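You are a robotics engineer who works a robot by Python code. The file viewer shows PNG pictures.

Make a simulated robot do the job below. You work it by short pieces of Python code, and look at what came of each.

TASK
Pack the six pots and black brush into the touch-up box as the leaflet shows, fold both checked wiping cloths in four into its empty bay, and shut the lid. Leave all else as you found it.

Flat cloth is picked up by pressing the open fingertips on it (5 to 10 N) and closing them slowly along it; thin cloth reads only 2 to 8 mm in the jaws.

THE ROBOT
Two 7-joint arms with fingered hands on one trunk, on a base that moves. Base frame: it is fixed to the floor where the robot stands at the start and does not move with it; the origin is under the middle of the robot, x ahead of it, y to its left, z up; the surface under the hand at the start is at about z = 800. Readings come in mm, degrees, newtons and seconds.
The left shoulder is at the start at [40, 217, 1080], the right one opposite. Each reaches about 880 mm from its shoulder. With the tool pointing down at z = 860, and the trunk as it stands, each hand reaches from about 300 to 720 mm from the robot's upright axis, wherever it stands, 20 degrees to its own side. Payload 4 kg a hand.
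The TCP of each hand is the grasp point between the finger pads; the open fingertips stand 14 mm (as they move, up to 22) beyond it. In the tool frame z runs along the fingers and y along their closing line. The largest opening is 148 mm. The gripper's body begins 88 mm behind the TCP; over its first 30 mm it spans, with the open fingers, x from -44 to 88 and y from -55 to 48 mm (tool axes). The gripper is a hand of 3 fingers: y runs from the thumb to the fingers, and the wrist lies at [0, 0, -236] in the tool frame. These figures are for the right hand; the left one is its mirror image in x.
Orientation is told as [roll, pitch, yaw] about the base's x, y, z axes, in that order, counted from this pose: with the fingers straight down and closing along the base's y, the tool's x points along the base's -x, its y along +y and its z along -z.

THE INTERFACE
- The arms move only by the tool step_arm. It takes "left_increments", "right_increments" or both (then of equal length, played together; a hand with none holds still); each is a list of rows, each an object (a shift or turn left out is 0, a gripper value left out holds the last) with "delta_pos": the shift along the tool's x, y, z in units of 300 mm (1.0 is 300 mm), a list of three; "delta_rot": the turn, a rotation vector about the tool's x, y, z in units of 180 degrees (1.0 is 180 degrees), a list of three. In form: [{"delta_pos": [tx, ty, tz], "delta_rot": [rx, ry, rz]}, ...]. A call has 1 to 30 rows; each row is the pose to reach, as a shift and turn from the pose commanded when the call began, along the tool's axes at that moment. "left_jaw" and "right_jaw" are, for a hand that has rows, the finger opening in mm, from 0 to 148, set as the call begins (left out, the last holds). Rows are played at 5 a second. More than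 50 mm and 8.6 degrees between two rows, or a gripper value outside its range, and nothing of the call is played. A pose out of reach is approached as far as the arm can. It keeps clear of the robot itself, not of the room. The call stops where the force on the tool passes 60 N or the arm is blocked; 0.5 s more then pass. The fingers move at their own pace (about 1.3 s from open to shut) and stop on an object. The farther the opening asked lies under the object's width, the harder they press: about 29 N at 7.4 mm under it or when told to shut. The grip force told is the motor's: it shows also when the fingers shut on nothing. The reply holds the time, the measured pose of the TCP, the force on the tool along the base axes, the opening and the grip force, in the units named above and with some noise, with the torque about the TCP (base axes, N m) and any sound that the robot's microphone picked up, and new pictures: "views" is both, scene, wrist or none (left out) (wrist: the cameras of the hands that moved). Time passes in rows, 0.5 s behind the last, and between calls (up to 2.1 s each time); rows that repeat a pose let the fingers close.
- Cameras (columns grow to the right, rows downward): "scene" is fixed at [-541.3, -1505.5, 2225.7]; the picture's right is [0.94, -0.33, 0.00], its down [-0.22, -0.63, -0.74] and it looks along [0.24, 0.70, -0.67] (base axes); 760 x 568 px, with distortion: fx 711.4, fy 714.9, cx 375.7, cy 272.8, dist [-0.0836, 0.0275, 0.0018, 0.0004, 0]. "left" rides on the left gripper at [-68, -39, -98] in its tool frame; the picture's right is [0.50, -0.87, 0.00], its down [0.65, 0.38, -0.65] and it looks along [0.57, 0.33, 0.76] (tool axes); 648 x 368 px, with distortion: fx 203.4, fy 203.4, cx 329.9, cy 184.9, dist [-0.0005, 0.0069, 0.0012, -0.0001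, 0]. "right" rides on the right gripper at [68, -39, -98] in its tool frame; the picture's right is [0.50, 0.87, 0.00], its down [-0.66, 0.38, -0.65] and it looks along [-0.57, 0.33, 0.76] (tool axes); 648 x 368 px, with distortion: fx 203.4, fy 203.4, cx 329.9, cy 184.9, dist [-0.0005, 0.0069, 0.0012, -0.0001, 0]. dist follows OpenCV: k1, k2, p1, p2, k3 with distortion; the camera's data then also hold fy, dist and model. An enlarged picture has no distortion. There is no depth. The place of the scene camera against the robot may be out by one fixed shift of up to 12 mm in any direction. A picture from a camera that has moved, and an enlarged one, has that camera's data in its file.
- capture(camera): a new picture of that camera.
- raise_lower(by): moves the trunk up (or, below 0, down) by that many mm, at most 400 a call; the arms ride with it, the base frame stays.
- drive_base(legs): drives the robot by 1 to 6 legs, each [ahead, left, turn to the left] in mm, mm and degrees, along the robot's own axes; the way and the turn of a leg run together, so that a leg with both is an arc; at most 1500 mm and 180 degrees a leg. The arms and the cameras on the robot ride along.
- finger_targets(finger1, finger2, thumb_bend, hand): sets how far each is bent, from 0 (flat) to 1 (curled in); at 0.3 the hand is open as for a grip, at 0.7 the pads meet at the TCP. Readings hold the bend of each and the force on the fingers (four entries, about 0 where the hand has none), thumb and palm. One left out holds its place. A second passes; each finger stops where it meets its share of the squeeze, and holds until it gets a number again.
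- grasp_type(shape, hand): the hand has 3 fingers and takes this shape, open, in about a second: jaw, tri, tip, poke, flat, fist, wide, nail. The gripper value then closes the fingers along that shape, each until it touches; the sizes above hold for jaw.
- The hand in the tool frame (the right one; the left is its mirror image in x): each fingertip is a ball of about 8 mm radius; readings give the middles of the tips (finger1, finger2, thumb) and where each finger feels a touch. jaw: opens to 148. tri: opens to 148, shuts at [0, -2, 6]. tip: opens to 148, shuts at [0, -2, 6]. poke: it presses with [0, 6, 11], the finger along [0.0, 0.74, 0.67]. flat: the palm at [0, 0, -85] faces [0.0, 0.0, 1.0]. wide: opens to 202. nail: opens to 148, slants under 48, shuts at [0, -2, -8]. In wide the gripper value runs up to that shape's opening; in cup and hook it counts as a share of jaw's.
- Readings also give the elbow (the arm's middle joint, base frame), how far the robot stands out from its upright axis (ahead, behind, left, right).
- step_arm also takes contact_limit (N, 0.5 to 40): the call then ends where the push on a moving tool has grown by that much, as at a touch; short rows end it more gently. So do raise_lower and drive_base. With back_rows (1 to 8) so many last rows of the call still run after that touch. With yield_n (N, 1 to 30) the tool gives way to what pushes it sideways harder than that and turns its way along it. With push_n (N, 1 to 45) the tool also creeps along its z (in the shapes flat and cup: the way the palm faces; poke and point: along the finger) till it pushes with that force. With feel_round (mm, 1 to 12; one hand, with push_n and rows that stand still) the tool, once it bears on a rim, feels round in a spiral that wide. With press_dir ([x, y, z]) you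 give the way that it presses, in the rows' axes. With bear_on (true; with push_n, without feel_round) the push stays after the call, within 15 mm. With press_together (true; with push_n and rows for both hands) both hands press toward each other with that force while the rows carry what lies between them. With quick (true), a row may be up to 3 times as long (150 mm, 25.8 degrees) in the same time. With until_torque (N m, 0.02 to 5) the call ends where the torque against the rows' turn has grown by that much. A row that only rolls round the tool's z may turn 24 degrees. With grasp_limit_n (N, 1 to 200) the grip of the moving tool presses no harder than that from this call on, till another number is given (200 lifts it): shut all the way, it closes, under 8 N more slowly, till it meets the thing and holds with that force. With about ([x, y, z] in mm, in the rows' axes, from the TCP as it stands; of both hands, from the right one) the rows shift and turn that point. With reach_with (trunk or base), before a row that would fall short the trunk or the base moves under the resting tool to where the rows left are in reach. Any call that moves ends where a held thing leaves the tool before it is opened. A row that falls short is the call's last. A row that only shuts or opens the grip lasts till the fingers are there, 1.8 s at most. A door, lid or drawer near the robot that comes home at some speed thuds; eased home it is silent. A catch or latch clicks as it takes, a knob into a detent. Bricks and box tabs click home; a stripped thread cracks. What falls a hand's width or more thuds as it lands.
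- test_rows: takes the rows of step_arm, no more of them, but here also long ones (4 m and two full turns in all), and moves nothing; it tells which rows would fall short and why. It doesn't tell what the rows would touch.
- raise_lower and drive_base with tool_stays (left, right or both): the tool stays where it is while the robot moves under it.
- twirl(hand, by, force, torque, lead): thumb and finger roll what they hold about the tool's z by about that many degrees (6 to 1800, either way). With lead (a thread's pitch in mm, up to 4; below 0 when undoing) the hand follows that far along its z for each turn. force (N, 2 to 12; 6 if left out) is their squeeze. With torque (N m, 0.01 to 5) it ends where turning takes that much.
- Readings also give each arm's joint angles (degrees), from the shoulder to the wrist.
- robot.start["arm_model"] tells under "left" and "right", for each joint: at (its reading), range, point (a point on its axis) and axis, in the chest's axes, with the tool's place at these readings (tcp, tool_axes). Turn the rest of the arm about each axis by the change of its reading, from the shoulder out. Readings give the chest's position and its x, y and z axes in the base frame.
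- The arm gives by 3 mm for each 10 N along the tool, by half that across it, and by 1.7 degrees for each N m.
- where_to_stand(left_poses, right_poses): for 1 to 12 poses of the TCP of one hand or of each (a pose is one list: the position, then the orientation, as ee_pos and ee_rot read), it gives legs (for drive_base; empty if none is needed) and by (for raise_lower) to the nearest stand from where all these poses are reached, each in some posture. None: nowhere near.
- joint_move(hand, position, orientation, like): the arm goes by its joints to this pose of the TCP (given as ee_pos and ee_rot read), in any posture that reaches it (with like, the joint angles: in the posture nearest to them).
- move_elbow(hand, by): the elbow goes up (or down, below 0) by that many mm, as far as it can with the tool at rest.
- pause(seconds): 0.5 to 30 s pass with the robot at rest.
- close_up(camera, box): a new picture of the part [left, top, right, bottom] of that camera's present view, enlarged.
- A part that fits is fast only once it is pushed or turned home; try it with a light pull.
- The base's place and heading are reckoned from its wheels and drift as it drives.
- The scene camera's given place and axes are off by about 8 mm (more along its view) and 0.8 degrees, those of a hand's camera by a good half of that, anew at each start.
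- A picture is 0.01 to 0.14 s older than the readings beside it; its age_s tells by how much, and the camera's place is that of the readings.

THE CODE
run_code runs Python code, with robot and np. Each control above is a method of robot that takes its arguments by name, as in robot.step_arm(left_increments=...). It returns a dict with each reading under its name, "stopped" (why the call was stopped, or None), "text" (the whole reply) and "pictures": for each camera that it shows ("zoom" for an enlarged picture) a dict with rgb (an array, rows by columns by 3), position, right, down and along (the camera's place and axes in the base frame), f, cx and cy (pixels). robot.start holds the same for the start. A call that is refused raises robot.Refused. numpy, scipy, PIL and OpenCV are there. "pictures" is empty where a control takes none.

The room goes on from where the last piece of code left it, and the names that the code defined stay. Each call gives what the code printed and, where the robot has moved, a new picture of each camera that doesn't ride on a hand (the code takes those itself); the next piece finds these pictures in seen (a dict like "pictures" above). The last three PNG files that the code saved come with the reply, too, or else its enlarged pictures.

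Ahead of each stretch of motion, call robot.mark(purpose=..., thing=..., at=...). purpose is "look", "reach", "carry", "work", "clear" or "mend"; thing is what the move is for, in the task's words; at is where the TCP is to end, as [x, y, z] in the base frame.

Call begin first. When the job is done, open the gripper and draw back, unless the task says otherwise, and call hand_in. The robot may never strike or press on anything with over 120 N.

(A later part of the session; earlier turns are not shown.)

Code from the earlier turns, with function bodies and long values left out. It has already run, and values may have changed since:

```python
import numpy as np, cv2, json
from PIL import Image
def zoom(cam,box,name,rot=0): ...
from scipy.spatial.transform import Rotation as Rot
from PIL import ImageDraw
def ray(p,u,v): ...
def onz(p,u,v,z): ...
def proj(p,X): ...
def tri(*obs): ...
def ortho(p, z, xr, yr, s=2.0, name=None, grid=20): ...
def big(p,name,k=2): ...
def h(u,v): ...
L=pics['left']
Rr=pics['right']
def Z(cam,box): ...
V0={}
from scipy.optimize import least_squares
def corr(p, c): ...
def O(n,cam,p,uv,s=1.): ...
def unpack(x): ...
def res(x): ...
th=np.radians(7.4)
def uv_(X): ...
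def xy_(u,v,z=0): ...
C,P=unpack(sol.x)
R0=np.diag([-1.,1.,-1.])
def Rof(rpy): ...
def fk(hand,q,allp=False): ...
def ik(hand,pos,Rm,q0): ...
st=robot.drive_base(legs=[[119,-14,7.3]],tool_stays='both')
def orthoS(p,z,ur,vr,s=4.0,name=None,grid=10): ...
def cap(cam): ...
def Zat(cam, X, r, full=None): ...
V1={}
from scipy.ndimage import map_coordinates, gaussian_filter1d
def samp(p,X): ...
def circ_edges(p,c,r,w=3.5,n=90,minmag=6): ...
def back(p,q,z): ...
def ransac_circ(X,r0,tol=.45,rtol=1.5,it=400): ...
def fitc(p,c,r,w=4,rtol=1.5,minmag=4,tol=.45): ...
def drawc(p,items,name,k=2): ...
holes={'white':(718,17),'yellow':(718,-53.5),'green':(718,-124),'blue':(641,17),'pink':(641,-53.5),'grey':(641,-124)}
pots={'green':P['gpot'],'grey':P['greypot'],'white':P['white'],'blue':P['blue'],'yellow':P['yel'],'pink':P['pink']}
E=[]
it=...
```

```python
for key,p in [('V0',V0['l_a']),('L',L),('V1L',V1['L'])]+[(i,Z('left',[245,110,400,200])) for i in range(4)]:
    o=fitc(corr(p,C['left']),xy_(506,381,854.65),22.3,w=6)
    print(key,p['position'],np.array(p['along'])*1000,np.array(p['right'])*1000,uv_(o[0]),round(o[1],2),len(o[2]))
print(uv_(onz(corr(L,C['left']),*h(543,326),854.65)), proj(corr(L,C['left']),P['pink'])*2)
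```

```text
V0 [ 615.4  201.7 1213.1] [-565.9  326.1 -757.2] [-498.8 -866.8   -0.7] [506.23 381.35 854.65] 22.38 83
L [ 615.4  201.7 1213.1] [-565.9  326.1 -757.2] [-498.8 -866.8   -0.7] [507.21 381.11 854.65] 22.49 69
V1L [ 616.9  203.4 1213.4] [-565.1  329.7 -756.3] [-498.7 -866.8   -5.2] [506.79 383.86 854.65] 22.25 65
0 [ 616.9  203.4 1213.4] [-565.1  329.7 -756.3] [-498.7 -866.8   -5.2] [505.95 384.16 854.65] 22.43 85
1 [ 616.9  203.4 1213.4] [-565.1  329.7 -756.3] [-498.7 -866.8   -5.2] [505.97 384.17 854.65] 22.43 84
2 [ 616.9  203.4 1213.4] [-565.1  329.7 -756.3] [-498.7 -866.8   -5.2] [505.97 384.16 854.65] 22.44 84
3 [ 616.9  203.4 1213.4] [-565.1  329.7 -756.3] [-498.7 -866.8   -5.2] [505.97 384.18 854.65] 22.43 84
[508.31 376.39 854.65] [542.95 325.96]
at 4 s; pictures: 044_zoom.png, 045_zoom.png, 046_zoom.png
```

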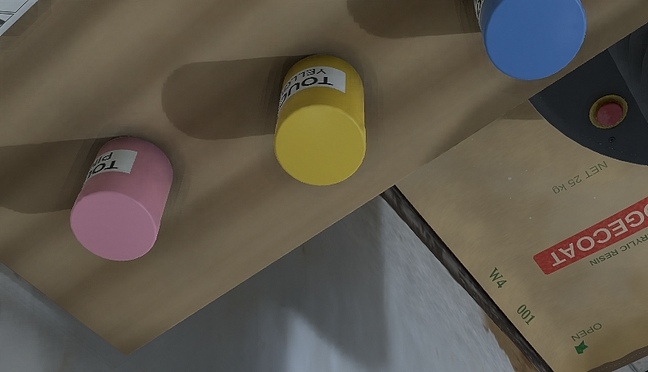

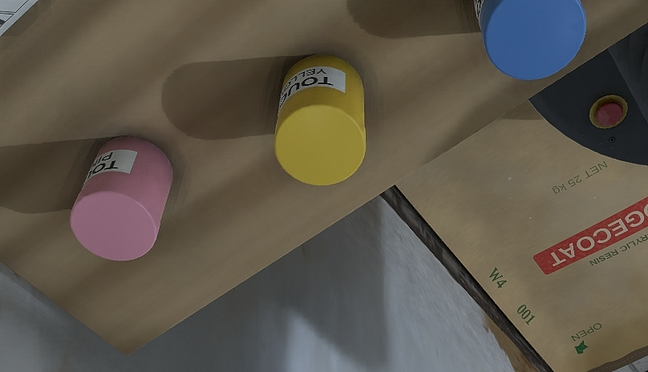

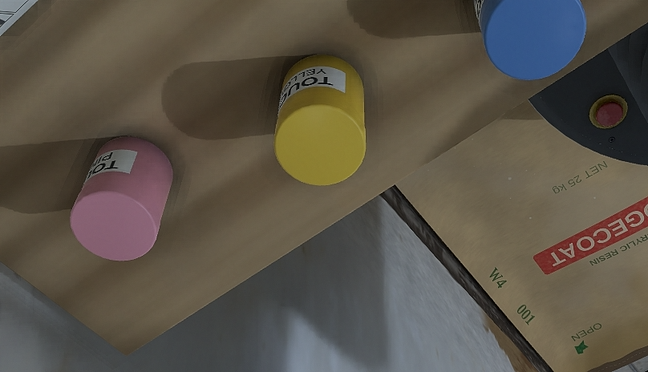

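```python
from scipy.spatial.transform import Slerp
def RS(psi,tilt=(0,0)):
    # tilt: lean of the wrist (deg) toward +u, +v
    tv=np.radians([-tilt[1],tilt[0],0.]); Rz=Rot.from_euler('z',th).as_matrix()
    return Rz@Rot.from_rotvec(tv).as_matrix()@Rot.from_euler('z',psi,degrees=True).as_matrix()@R0
def W(u,v,z,psi,tilt=(0,0)): return (xy_(u,v,z),RS(psi,tilt))
def cur(hand): return np.array(st[hand+'_ee_pos'],float),Rof(st[hand+'_ee_rot'])
def dense(wps,rad=35):
    Ps=[np.array(w[0],float) for w in wps]; Rs=Rot.from_matrix([w[1] for w in wps]); n=len(Ps)
    t=np.linspace(0,n-1,200*(n-1)+1); Pp=np.stack([np.interp(t,range(n),[p[k] for p in Ps]) for k in range(3)],1)
    for i in range(1,n-1):
        l0=np.linalg.norm(Ps[i]-Ps[i-1]); l1=np.linalg.norm(Ps[i+1]-Ps[i])
        if min(l0,l1)<1: continue
        a=min(rad/l0,.5); b=min(rad/l1,.5); A=Ps[i]+(Ps[i-1]-Ps[i])*a; B=Ps[i]+(Ps[i+1]-Ps[i])*b
        m=(t>=i-a)&(t<=i+b); s=np.where(t[m]<i,(t[m]-(i-a))/a/2,.5+(t[m]-i)/b/2)[:,None]
        Pp[m]=(1-s)**2*A+2*s*(1-s)*Ps[i]+s**2*B
    return Pp,Slerp(range(n),Rs)(t)
def plan(hand,wps,v=42,w=8,rad=35,n=None,start=None):
    Pp,Rr_=dense([start or cur(hand)]+list(wps),rad)
    ds=np.maximum(np.linalg.norm(np.diff(Pp,axis=0),axis=1)/v,np.degrees((Rr_[:-1].inv()*Rr_[1:]).magnitude())/w)+1e-9
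    s=np.r_[0,np.cumsum(ds)]
    def prof(n):
        k=np.arange(n); sp=np.minimum(1,np.minimum((k+1)/2.5,(n-k)/3.)); return sp
    if n is None:
        n=1
        while prof(n).sum()<s[-1]: n+=1
    sp=prof(n); tt=np.cumsum(sp)/sp.sum()*s[-1]; idx=np.clip(np.searchsorted(s,tt-1e-9),0,len(s)-1); idx[-1]=len(s)-1
    return [(Pp[i],Rr_[i].as_matrix()) for i in idx]
def rows(hand,poses):
    p0,Rc=cur(hand); out=[]
    for p,R in poses:
        out.append({'delta_pos':[float(x) for x in Rc.T@(p-p0)/300],'delta_rot':[float(x) for x in Rot.from_matrix(Rc.T@R).as_rotvec()/np.pi]})
    return out
def pose_s(hand):
    p,R=cur(hand); M=Rot.from_euler('z',-th).as_matrix()@R@R0.T; zc=M[:,2]
    return uv_(p).round(1),round(float(np.degrees(np.arctan2(M[1,0]-M[0,1],M[0,0]+M[1,1]))),1),np.degrees(zc[:2]).round(1)
def rep(hand):
    f=np.array(st[hand+'_contact_force'])
    print(hand,'t',st['clock'],'uvz,psi,tilt',*pose_s(hand),'F',uv_(f).round(1),'gap',st[hand+'_finger_gap'],'grip',st[hand+'_grasp_force'],'ff',st[hand+'_finger forces'],'q',np.round(st[hand+'_joint angles']),'stopped',st['stopped'])
    extra=[l for l in st['text'].split('\n') if not l.startswith(('left_','right_','clock','trunk travel','robot x','stands out','chest','at '))]
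    if extra: print('   ',extra)
def go(hand,wps,jaw=None,v=42,w=8,rad=35,hold=0,n=None,test=False,**kw):
    global st
    ps=plan(hand,wps,v,w,rad,n); ps=ps+[ps[-1]]*hold
    a={hand+'_increments':rows(hand,ps)}
    if test: print(len(ps),robot.test_rows(**a)['text']); return
    if jaw is not None: a[hand+'_jaw']=float(jaw)
    st=robot.step_arm(**a,**kw); rep(hand); return st
def grip(hand,jaw,n=3,**kw):
    global st
    st=robot.step_arm(**{hand+'_increments':[{'delta_pos':[0,0,0]}]*n,hand+'_jaw':float(jaw)},**kw); rep(hand); print('   tips',st[hand+'_fingertips'])
def mark(purpose,thing,u,v,z): robot.mark(purpose=purpose,thing=thing,at=[round(float(x),1) for x in xy_(u,v,z)])
print(pose_s('right'),pose_s('left'))
go('right',[W(465.5,-141.5,935,30)],test=True)
```

```text
(array([ 434.1, -312.2, 1163.7]), -7.0, array([-0.2, -0.1])) (array([ 577. ,  172.5, 1115.2]), -7.3, array([-0.2, -0.2]))
9 every row is in reach
right fingertips at the last pose, as now bent (base frame): [[400.0, -91.0, 927.0], [513.0, -5.0, 927.0], [531.0, -145.0, 927.0]]
at 4 s; pictures: scene
```

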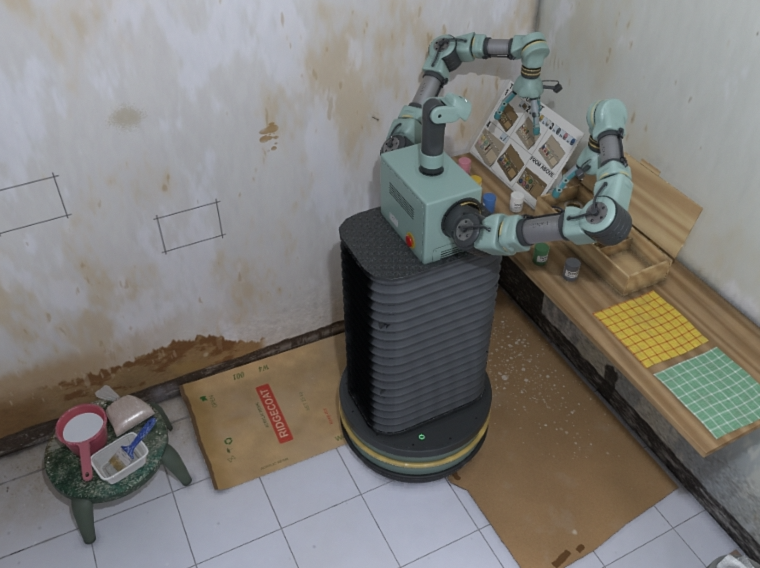

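```python
mark('reach','green pot',465.5,-141.5,849)
go('right',[W(465.5,-141.5,925,30)],jaw=72)
print(st['right_fingertips'])
V2={'R':cap('right')}
big(V2['R'],'za.png')
V2['gp']=Zat('right',xy_(465.5,-141.5,854.7),32,V2['R']); V2['gr']=Zat('right',xy_(506.5,-242,854.7),32,V2['R']); V2['wh']=Zat('right',xy_(555.5,121.6,854.7),32,V2['R'])
V2['holes']=Zat('right',[xy_(*holes[k],826.5) for k in holes],35,V2['R'])
big(V2['holes'],'zb.png')
for k,c in [('gp',(465.5,-141.5)),('gr',(506.5,-242)),('wh',(555.5,121.6))]:
    o=fitc(corr(V2[k],C['right']),xy_(*c,854.7),22.3,w=6)
    print(k,None if o is None else (uv_(o[0]),round(o[1],2),len(o[2])))
    if k=='gp': drawc(V2[k],[o[2]],'zc.png')
```

```text
right t 6.5 uvz,psi,tilt [ 465.7 -141.9  923.6] 29.7 [-0.2 -0.1] F [-0.1 -0.1 -0.2] gap 71.4 grip 0.0 ff [0.0, 0.0, 0.1, 0.0, 0.1, 0.0] q [ 102.   35.  -88.  129. -112.  110.  119.] stopped None
    ["right joints allow a turn about the tool's z of: [80.0, -290.0]"]
[[38.6, 21.3, 5.7], [-38.1, 22.4, 6.9], [0.8, -43.7, 6.3]]
gp (array([ 464.25, -142.64,  854.7 ]), np.float64(22.46), 76)
gr (array([ 505.03, -243.76,  854.7 ]), np.float64(22.2), 62)
wh (array([554.91, 121.1 , 854.7 ]), np.float64(22.88), 64)
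at 6 s; pictures: scene, za.png, zb.png, zc.png
```

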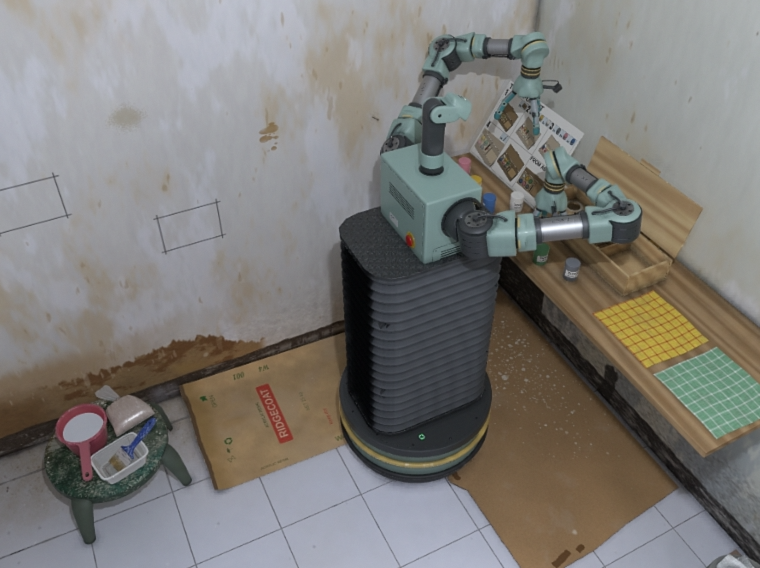

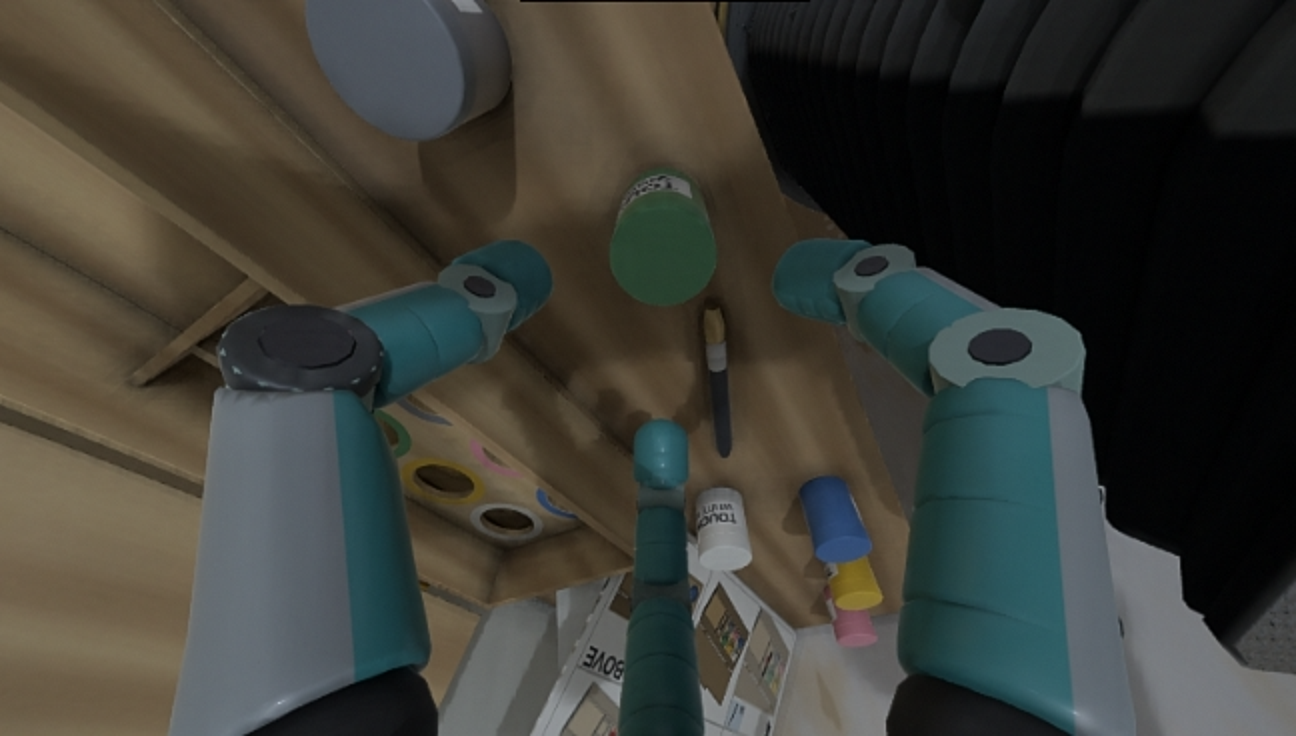

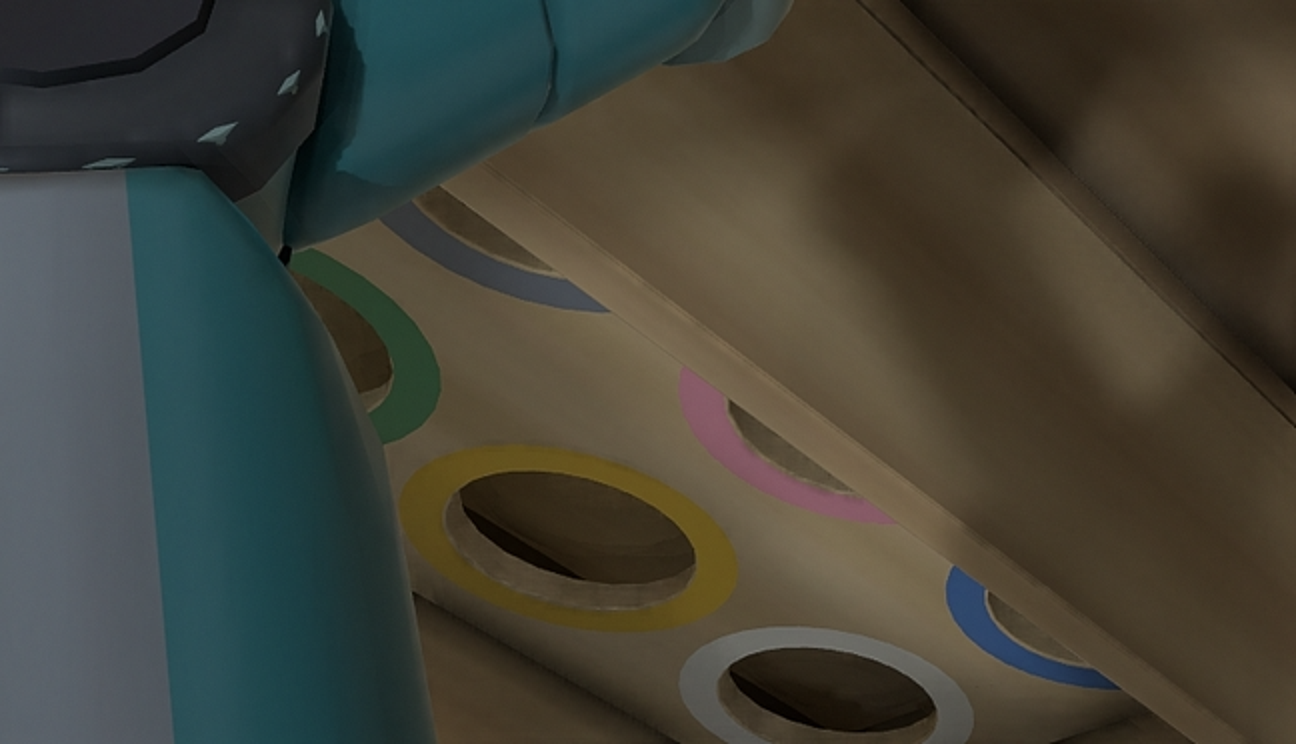

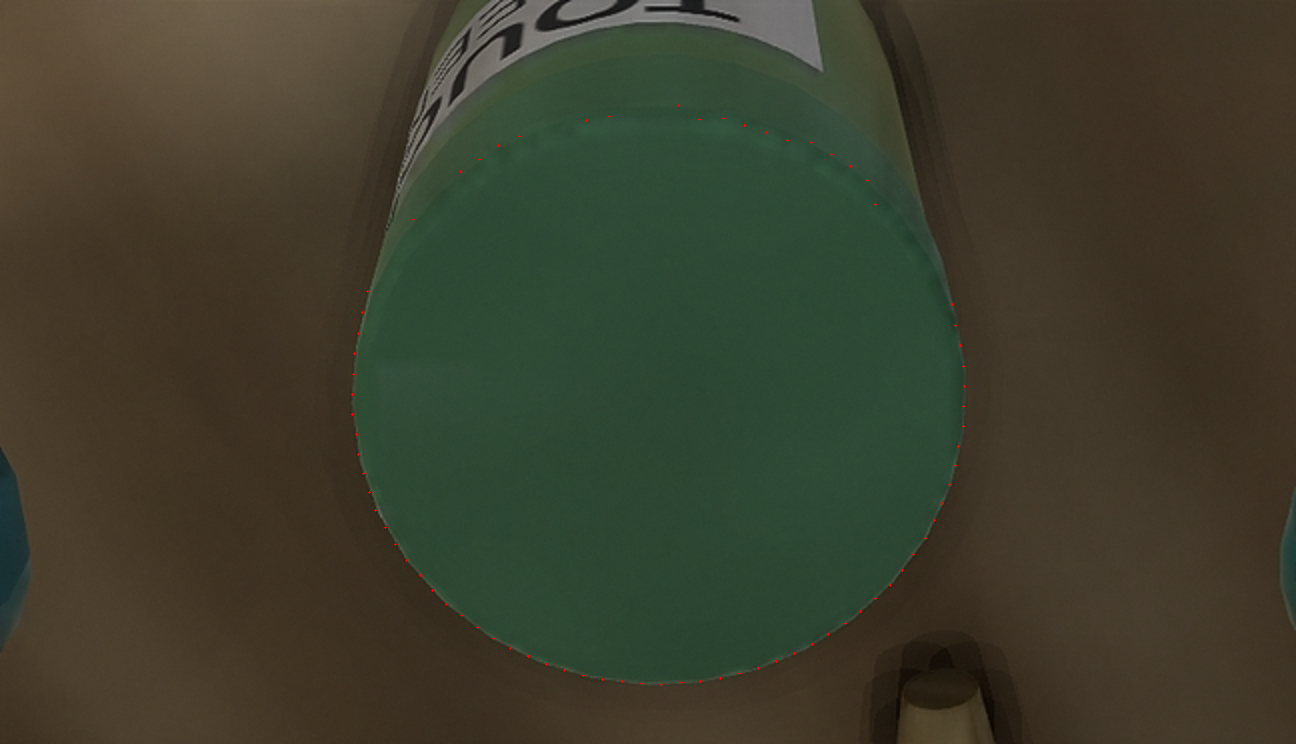

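```python
def tool_ray(hand,p,u,v,s=None):
    s=s or st; o,d=ray(corr(p,C[hand]),u,v); p0=np.array(s[hand+'_ee_pos']); R=Rof(s[hand+'_ee_rot']); return R.T@(o-p0),R.T@d
def fplane(o,d,ang,off):
    e=np.array([np.cos(np.radians(ang)),np.sin(np.radians(ang)),0]); n=np.array([-e[1],e[0],0]); n=n*np.sign(n@o)
    X=o+d*(off-n@o)/(n@d); return round(float(X@e),1),round(float(X[2]),1)
for off in (9,11,13):
    print(off,'gap72 f1',[fplane(*tool_ray('right',V2['R'],*h(*q)),30,off) for q in [(872,265),(1000,348),(1084,352),(930,352),(914,258),(836,275)]],'th',[fplane(*tool_ray('right',V2['R'],*h(*q)),-90,off) for q in [(479,286),(306,345)]])
    print(off,'gap148 f1',[fplane(*tool_ray('right',Rr,*h(*q),s=robot.start),30,off) for q in [(995,222),(1045,345)]])
for k,c,n in [('gp',(465.5,-141.5),'green'),('gr',(506.5,-242),'grey'),('wh',(555.5,121.6),'white')]:
    o=fitc(corr(V2[k],C['right']),xy_(*c,854.7),22.3,w=6); E.append(('P'+n,'right',V2[k],o[2]))
for n in ['yellow','white']:
    o=fitc(corr(V2['holes'],C['right']),xy_(*holes[n],826.5),31.6,w=5); print(n,uv_(o[0]),o[1],len(o[2])); E.append(('H'+n,'right',V2['holes'],o[2]))
G={'Pgreen':(465,-142),'Pgrey':(506,-243),'Pwhite':(555,121),'Pblue':(464.4,154.6),'Pyellow':(477.7,266.7),'Ppink':(506,384)}
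BA={'x':None}
def posekey(cam,p): return (cam,)+tuple(np.round(p['position'],1))
def hole_uv(b,n):
    i={'white':(1,1),'yellow':(1,0),'green':(1,-1),'blue':(-1,1),'pink':(-1,0),'grey':(-1,-1)}[n]
    a=np.radians(b[2]); du,dv=i[0]*b[3]/2,i[1]*b[4]
    return np.array([b[0]+du*np.cos(a)-dv*np.sin(a),b[1]+du*np.sin(a)+dv*np.cos(a)])
def bundle(verbose=True):
    global C,B,PO
    keys=sorted({posekey(c,p) for n,c,p,q in E}); pn=sorted(G)
    def un(x):
        return {'left':x[:6],'right':x[6:12]},x[12:22],{n:x[22+2*i:24+2*i] for i,n in enumerate(pn)},{k:x[22+2*len(pn)+6*i:28+2*len(pn)+6*i] for i,k in enumerate(keys)}
    def f(x):
        Cc,b,Pp,N=un(x); r=[]
        for n,c,p,q in E:
            pc=corr(p,Cc[c]+N[posekey(c,p)])
            if n[0]=='H': cen=xy_(*hole_uv(b,n[1:]),b[5]); R_=b[6]
            elif n[0]=='P': cen=xy_(*Pp[n],b[7]); R_=b[8]
            else: cen=xy_(*Pp[n],b[9]); R_=b[8]
            X=back(pc,q[::2],cen[2]); r.append((np.linalg.norm(X[:,:2]-cen[:2],axis=1)-R_)/.5)
        for c in Cc: r+= [Cc[c][:3]/3,Cc[c][3:]/.35]
        for k in N: r+=[N[k][:3]/.4,N[k][3:]/.08]
        for n in pn: r.append((Pp[n]-G[n])/30)
        r.append([(b[9]-862.5)/10,(b[7]-854.7)/10])
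        return np.concatenate(r)
    x0=np.concatenate([C['left'],C['right'],[680,-53,0,77,70.7,826.5,31.6,854.7,22.3,862.5]]+[G[n] for n in pn]+[np.zeros(6*len(keys))])
    s=least_squares(f,x0,loss='soft_l1',max_nfev=25); Cc,B,PO,N=un(s.x); C.update(Cc)
    if verbose:
        sd=np.sqrt(np.diag(np.linalg.inv(s.jac.T@s.jac)))
        print('cost',round(s.cost,1),'n',len(s.fun)); print('L',Cc['left'],sd[:6]); print('R',Cc['right'],sd[6:12]); print('box',B,'\n sd',sd[12:22]); print({k:v.round(1) for k,v in PO.items()}); print({n:hole_uv(B,n).round(1) for n in holes})
bundle()
```

```text
9 gap72 f1 [(58.5, -9.1), (64.1, -42.7), (70.9, -48.0), (56.3, -38.7), (65.3, -12.9), (51.4, -6.8)] th [(51.1, -11.9), (65.8, -43.2)]
9 gap148 f1 [(79.7, -13.4), (68.4, -45.2)]
11 gap72 f1 [(57.8, -11.9), (63.2, -44.4), (69.7, -49.6), (55.7, -40.5), (64.4, -15.7), (50.9, -9.8)] th [(50.7, -14.6), (64.8, -44.9)]
11 gap148 f1 [(78.3, -16.1), (67.4, -46.8)]
13 gap72 f1 [(57.1, -14.8), (62.3, -46.1), (68.6, -51.1), (55.1, -42.4), (63.4, -18.4), (50.5, -12.7)] th [(50.2, -17.4), (63.9, -46.6)]
13 gap148 f1 [(76.8, -18.8), (66.3, -48.4)]
yellow [717.44 -54.63 826.5 ] 31.682458105443324 85
white [717.37  16.18 826.5 ] 31.710450906551856 58
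cost 39.8 n 717
L [ 1.93  4.67 -2.24 -0.32  0.62  0.37] [2.57 3.82 3.1  0.3  0.54 0.54]
R [-0.47 -2.24  4.39  0.62 -0.32 -0.2 ] [1.25 2.66 2.9  0.08 0.25 0.29]
box [676.79 -57.23   0.42  76.06  69.93 827.89  31.38 855.17  22.3  862.5 ] 
 sd [ 1.9   3.16  0.38  0.29  0.25  3.7   0.11  3.64  0.08 10.  ]
{'Pblue': array([461.8, 148.6]), 'Pgreen': array([ 464.4, -144.3]), 'Pgrey': array([ 505.4, -244.8]), 'Ppink': array([504. , 377.5]), 'Pwhite': array([553.1, 115.9]), 'Pyellow': array([475.4, 260.9])}
{'white': array([714.3,  13. ]), 'yellow': array([714.8, -56.9]), 'green': array([ 715.3, -126.9]), 'blue': array([638.2,  12.4]), 'pink': array([638.8, -57.5]), 'grey': array([ 639.3, -127.4])}
at 6 s; pictures: none, as the robot has not moved
```

```python
go('right',[W(464.4,-143.5,852,30)],v=30)
V3={'R':cap('right')}
V3['gp']=Zat('right',xy_(464.4,-143.5,855),30,V3['R']); V3['wh']=Zat('right',xy_(554,119,855),32,V3['R'])
o=fitc(corr(V3['gp'],C['right']),xy_(464.4,-143.5,B[7]),22.3,w=5); print(uv_(o[0]),o[1],len(o[2]))
drawc(V3['gp'],[o[2]],'zb.png')
if np.linalg.norm(uv_(o[0])[:2]-pose_s('right')[0][:2])<3.5:
    E.append(('Pgreen','right',V3['gp'],o[2]))
    grip('right',30,n=3,grasp_limit_n=14)
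    V3['R2']=cap('right'); V3['held']=Zat('right',xy_(464.4,-143.5,855),34,V3['R2']); V3['st']=st
    big(V3['R2'],'za.png')
    o=fitc(corr(V3['held'],C['right']),xy_(464.4,-143.5,B[7]),22.3,w=5); print(uv_(o[0]),o[1],len(o[2]))
```

```text
right t 7.8 uvz,psi,tilt [ 465.9 -145.   851.7] 30.3 [0.1 0.3] F [ 0.4 -1.2  0.7] gap 71.4 grip 0.0 ff [0.0, 0.1, 0.1, 0.0, 0.0, 0.0] q [  95.   35.  -95.  131. -120.  104.  123.] stopped None
    ["right joints allow a turn about the tool's z of: [80.0, -310.0]"]
[ 465.31 -143.01  855.17] 22.425200776423075 56
right t 9.2 uvz,psi,tilt [ 465.9 -145.1  851.7] 30.3 [-0.1  0.4] F [ 0.7  0.  -0.2] gap 41.8 grip 14.0 ff [11.2, 11.8, 0.0, 0.0, 11.3, 0.0] q [  95.   35.  -95.  131. -120.  104.  123.] stopped None
    ["right joints allow a turn about the tool's z of: [80.0, -310.0]"]
   tips [[23.5, 13.7, 4.7], [-24.1, 13.9, 4.5], [-0.2, -27.3, 5.8]]
[ 464.05 -145.48  855.17] 22.6646736631966 74
at 9 s; pictures: scene, zb.png, za.png
```

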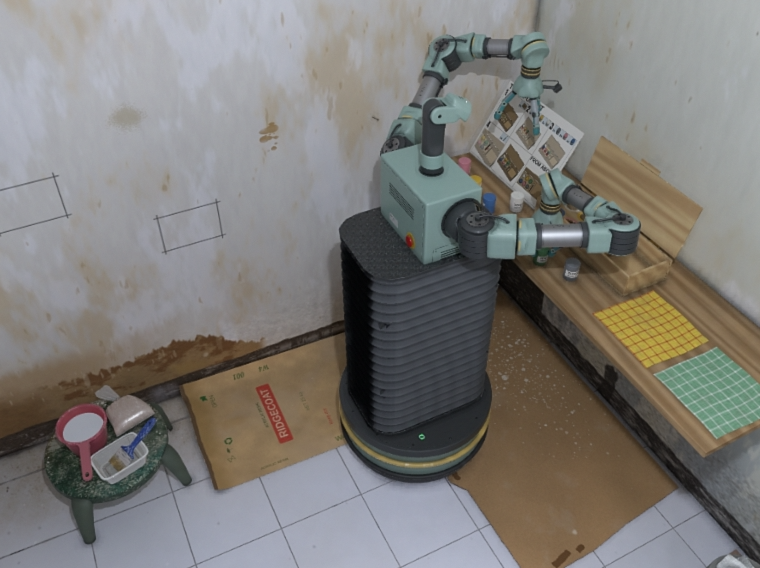

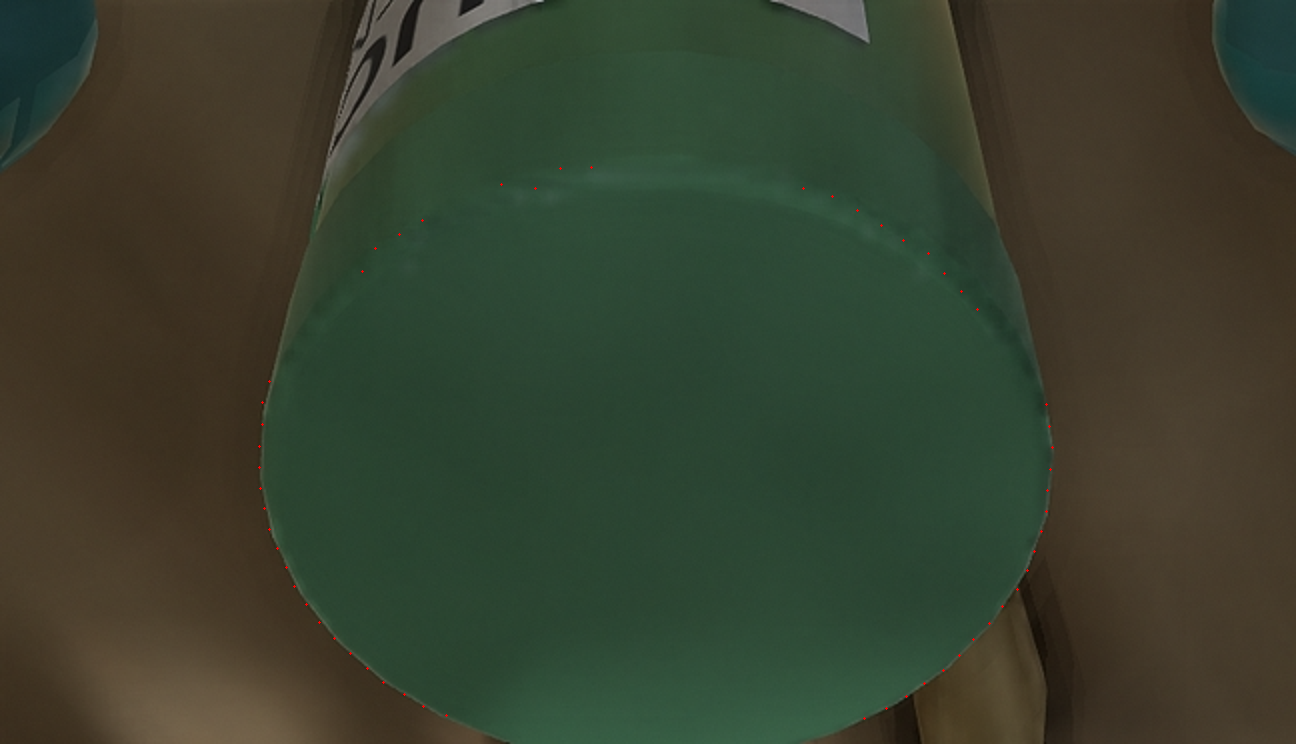

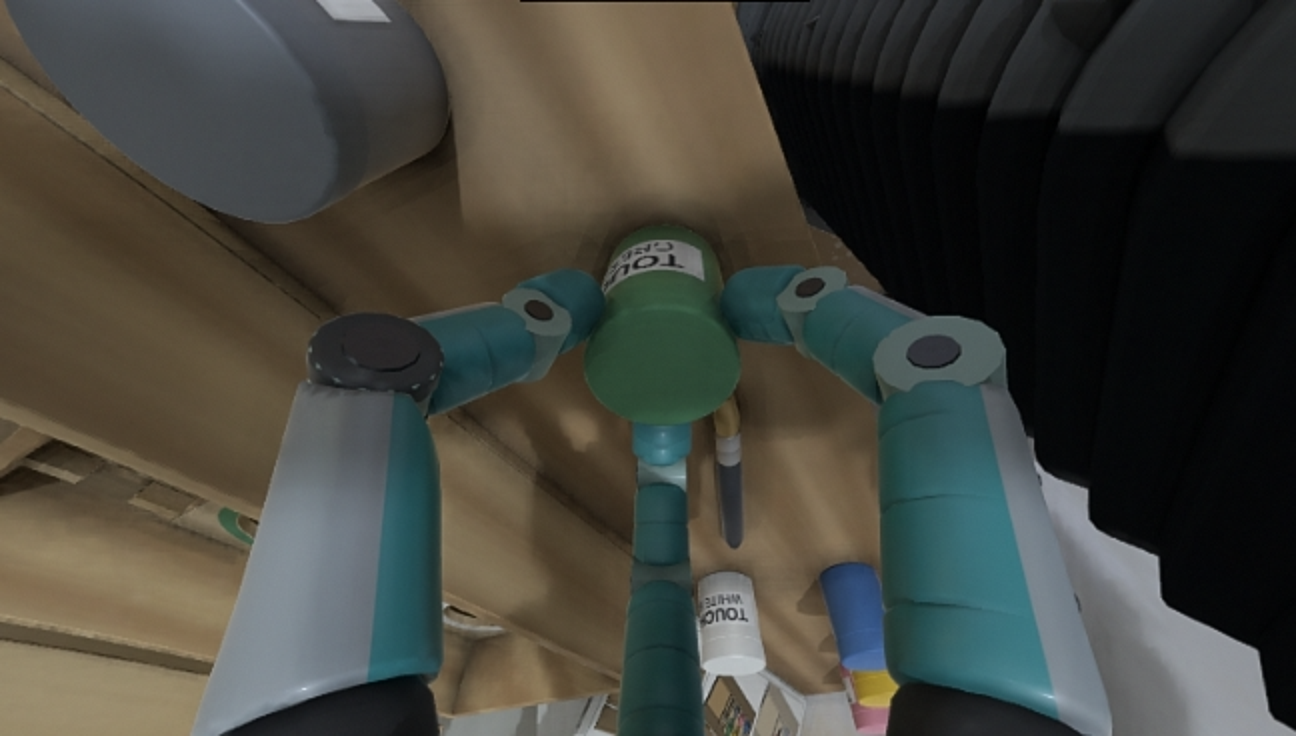

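```python
hu,hv=hole_uv(B,'green'); hu+=1; hv+=1
mark('carry','green pot',hu,hv,860)
go('right',[W(470,-143,955,30),W(hu,hv,955,30),W(hu,hv,892,30)],v=40,rad=40)
V4={'R':cap('right'),'st':st}
big(V4['R'],'za.png')
V4['g']=Zat('right',[xy_(hu,hv,827),xy_(hu,hv,895)],40,V4['R']); big(V4['g'],'zb.png')
for n in holes:
    V4[n]=Zat('right',xy_(*hole_uv(B,n),827),38,V4['R'])
    o=fitc(corr(V4[n],C['right']),xy_(*hole_uv(B,n),B[5]),B[6],w=5); print(n,None if o is None else (uv_(o[0]),round(o[1],2),len(o[2])))
```

```text
right t 12.3 uvz,psi,tilt [ 716.2 -125.8  889. ] 29.8 [ 0.4 -0.2] F [-0.5 -0.2 -0.4] gap 41.7 grip 13.6 ff [10.6, 12.5, 0.0, 0.1, 11.9, 0.1] q [  99.   16. -100.   63. -111.  106.   73.] stopped None
    ["right joints allow a turn about the tool's z of: [100.0, -250.0]"]
white (array([715.19,  12.92, 827.89]), np.float64(31.3), 65)
yellow (array([715.17, -56.72, 827.89]), np.float64(30.92), 30)
green (array([ 715.77, -127.03,  827.89]), np.float64(31.11), 51)
blue (array([639.85,  11.96, 827.89]), np.float64(30.72), 23)
pink (array([640.16, -56.84, 827.89]), np.float64(31.83), 41)
grey (array([ 640.04, -127.17,  827.89]), np.float64(31.35), 77)
at 12 s; pictures: scene, za.png, zb.png
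```

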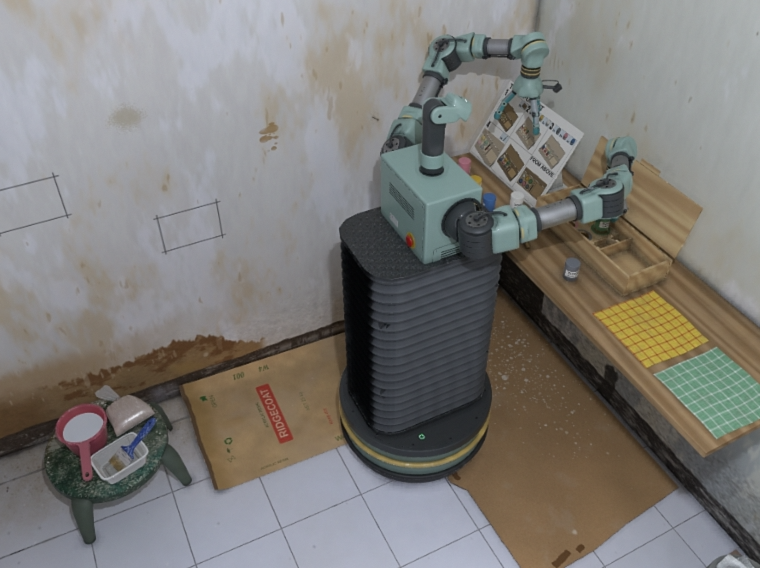

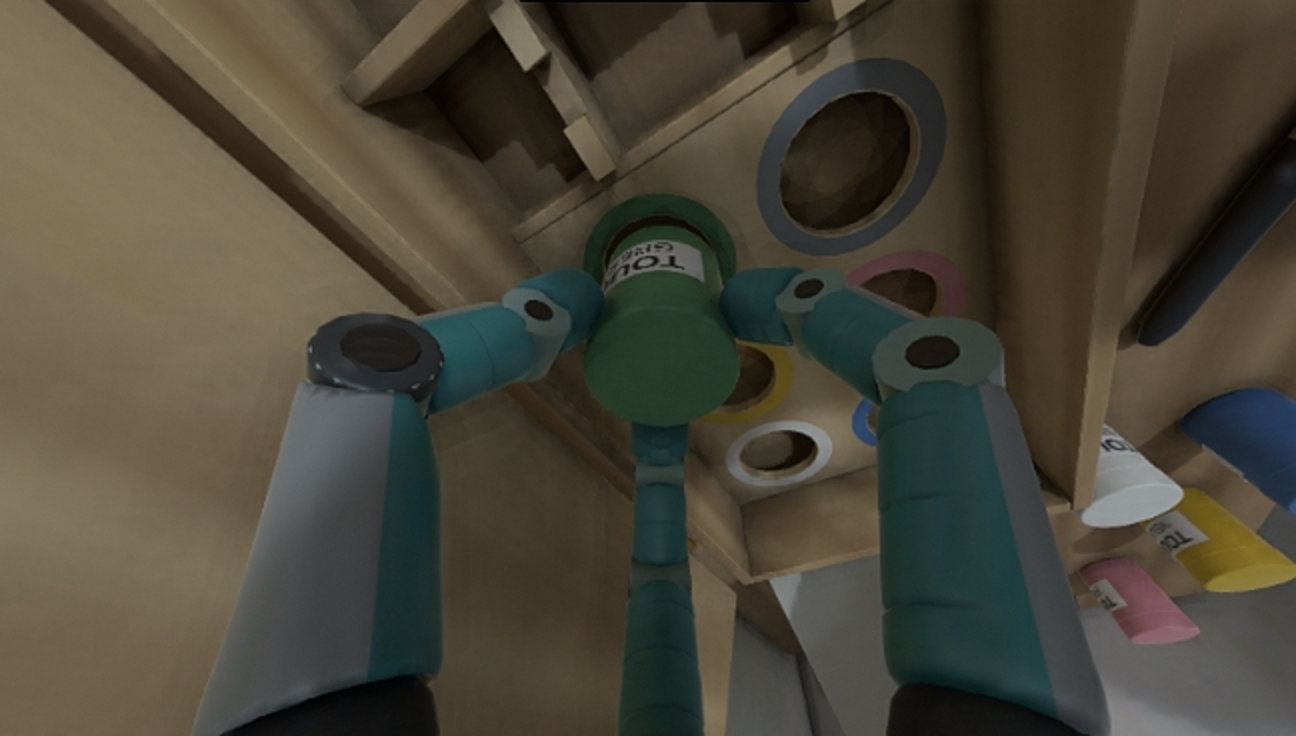

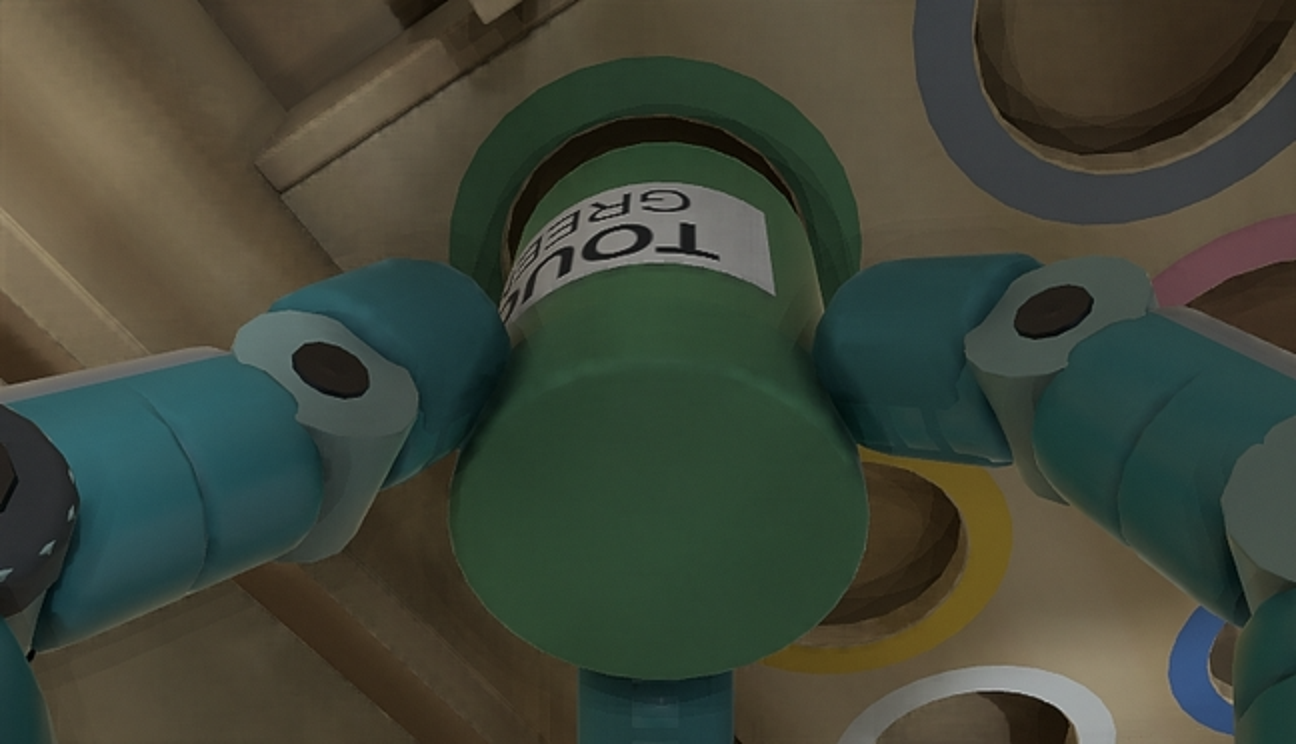

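```python
for n in ['white','green','grey','pink']:
    o=fitc(corr(V4[n],C['right']),xy_(*hole_uv(B,n),B[5]),B[6],w=4,rtol=.5); E.append(('H'+n,'right',V4[n],o[2]))
bundle()
def arcfit(p,c,r,face,half=65,w=4):
    # fixed-radius fit to the arc that faces direction 'face' (world angle)
    c=np.array(c,float)
    for w_ in (w,1.8):
        q=circ_edges(p,c,r,w_,n=180,minmag=5); X=back(p,q,c[2]); a=np.degrees(np.arctan2(X[:,1]-c[1],X[:,0]-c[0]))
        m=np.abs((a-face+180)%360-180)<half; X=X[m]; q=q[m]
        s=least_squares(lambda x:(np.linalg.norm(X[:,:2]-x,axis=1)-r)/.2,c[:2],loss='cauchy'); c[:2]=s.x
    return c,q,float(np.median(np.abs(s.fun))*.2)
def camang(p,c): d=np.array(p['position'])-c; return np.degrees(np.arctan2(d[1],d[0]))
pc=corr(V4['g'],C['right']); tcp=cur('right')[0]
zt=B[7]-54.7
zb=tcp[2]-(851.7-zt)
cb,q1,e1=arcfit(pc,[tcp[0],tcp[1],zb],22.,camang(pc,tcp),55); print('foot',uv_(cb),e1)
ct,q2,e2=arcfit(pc,[tcp[0],tcp[1],zb+54],22.5,camang(pc,tcp)+180,80); print('top',uv_(ct),e2)
ch,q3,e3=arcfit(pc,xy_(*hole_uv(B,'green'),B[5]),B[6],camang(pc,tcp),90); print('ring',uv_(ch),e3)
ci,q4,e4=arcfit(pc,ch,23.5,camang(pc,tcp),60,w=2); print('hole',uv_(ci),e4)
print('tcp',uv_(tcp))
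drawc(V4['g'],[q1,q2,q3,q4],'zb.png')
```

```text
cost 50.3 n 875
L [ 1.44  4.96 -1.96 -0.31  0.58  0.38] [2.29 3.21 2.73 0.29 0.52 0.55]
R [-0.   -2.41  4.53  0.62 -0.3  -0.18] [1.13 2.42 2.83 0.07 0.11 0.13]
box [676.96 -56.52   0.36  76.08  70.03 827.5   31.41 855.04  22.31 862.5 ] 
 sd [ 1.29  1.41  0.15  0.18  0.15  3.51  0.07  3.53  0.06 10.  ]
{'Pblue': array([461.9, 149.4]), 'Pgreen': array([ 464.3, -143.7]), 'Pgrey': array([ 505.2, -244.3]), 'Ppink': array([504.2, 378.4]), 'Pwhite': array([553.2, 116.6]), 'Pyellow': array([475.6, 261.7])}
{'white': array([714.6,  13.7]), 'yellow': array([715. , -56.3]), 'green': array([ 715.4, -126.3]), 'blue': array([638.5,  13.3]), 'pink': array([638.9, -56.8]), 'grey': array([ 639.4, -126.8])}
foot [ 716.84 -122.81  837.64] 0.1823580465230883
top [ 714.84 -126.81  891.64] 0.0905294320520369
ring [ 715.54 -126.47  827.5 ] 0.01626172531840453
hole [ 715.69 -126.11  827.5 ] 0.10356690938277069
tcp [ 716.16 -125.79  889.  ]
at 12 s; pictures: zb.png
```

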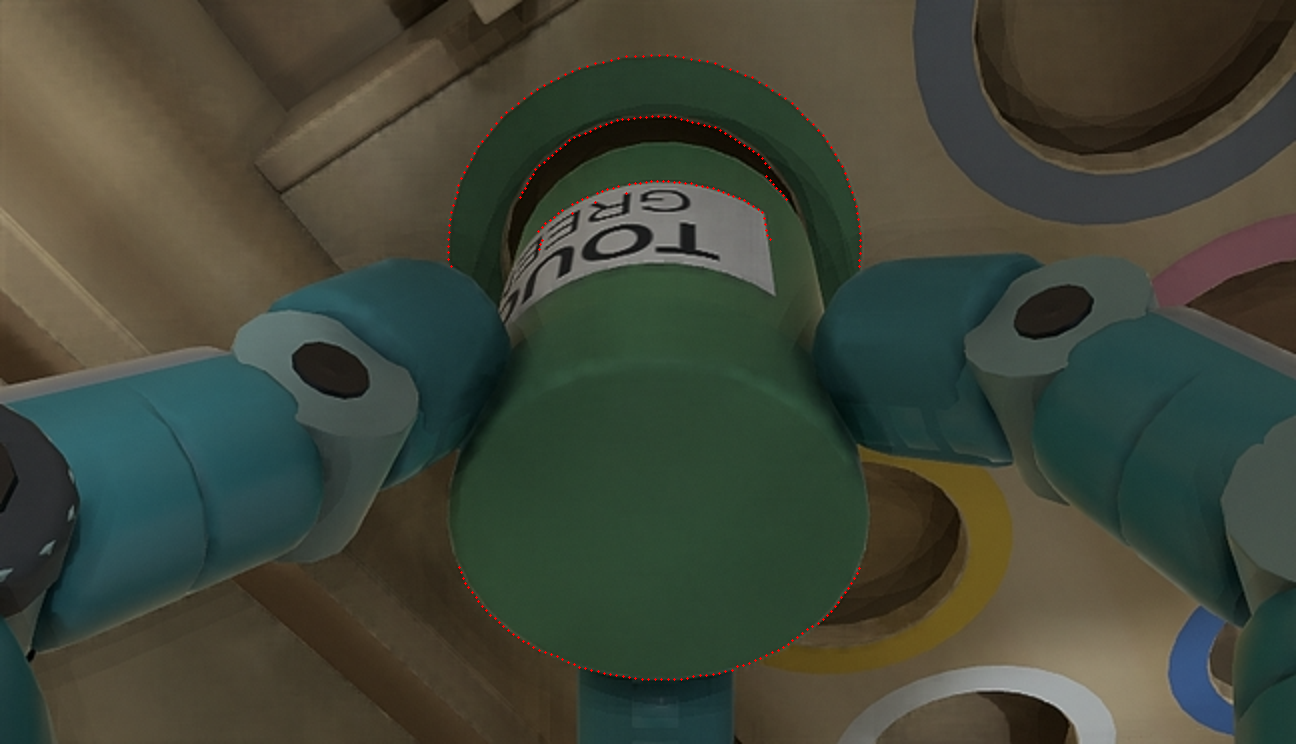

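```python
cb,q1,e1=arcfit(pc,[ct[0],ct[1],zb],22.,camang(pc,tcp),55,w=2); print('foot',uv_(cb),e1,len(q1))
X=back(pc,q1,zb); print(ransac_circ(X,22,tol=.2,rtol=3)[:2])
drawc(V4['g'],[q1,q2,q3,q4],'zb.png')
```

```text
foot [ 713.74 -127.22  837.64] 0.00752188344237581 55
(array([724.04, -34.58]), np.float64(21.674385467113595))
at 12 s; pictures: zb.png
```

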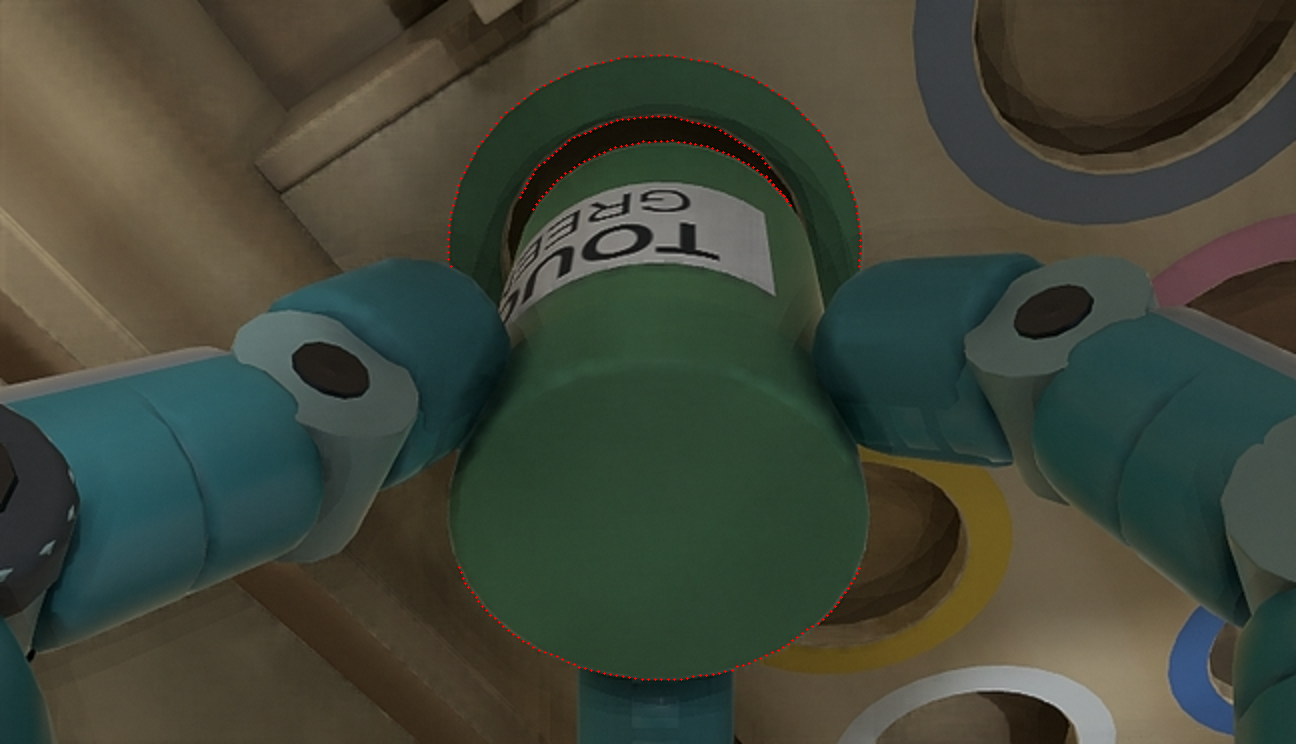

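```python
def rel(hand,*ds):
    p,R=cur(hand); return [(p+xy_(*d),R) for d in ds]
go('right',rel('right',(2.0,1.0,-5),(2.0,1.0,-33)),v=6,rad=2,contact_limit=4)
big(cap('right'),'za.png')
```

```text
right t 13.8 uvz,psi,tilt [ 718.2 -123.7  880.8] 29.8 [ 0.4 -0.2] F [ 0.2 -0.9 -1.8] gap 41.5 grip 14.4 ff [11.5, 12.8, 0.0, 0.0, 12.1, 0.0] q [  98.   15. -100.   63. -112.  105.   74.] stopped stopped in row 5 (right hand): the force on the tool changed by as much as was asked; the commanded pose now lies on the row's line, as far along as the tool got
    ["right joints allow a turn about the tool's z of: [100.0, -250.0]", "stopped in row 5 (right hand): the force on the tool changed by as much as was asked; the commanded pose now lies on the row's line, as far along as the tool got"]
at 14 s; pictures: scene, za.png
```

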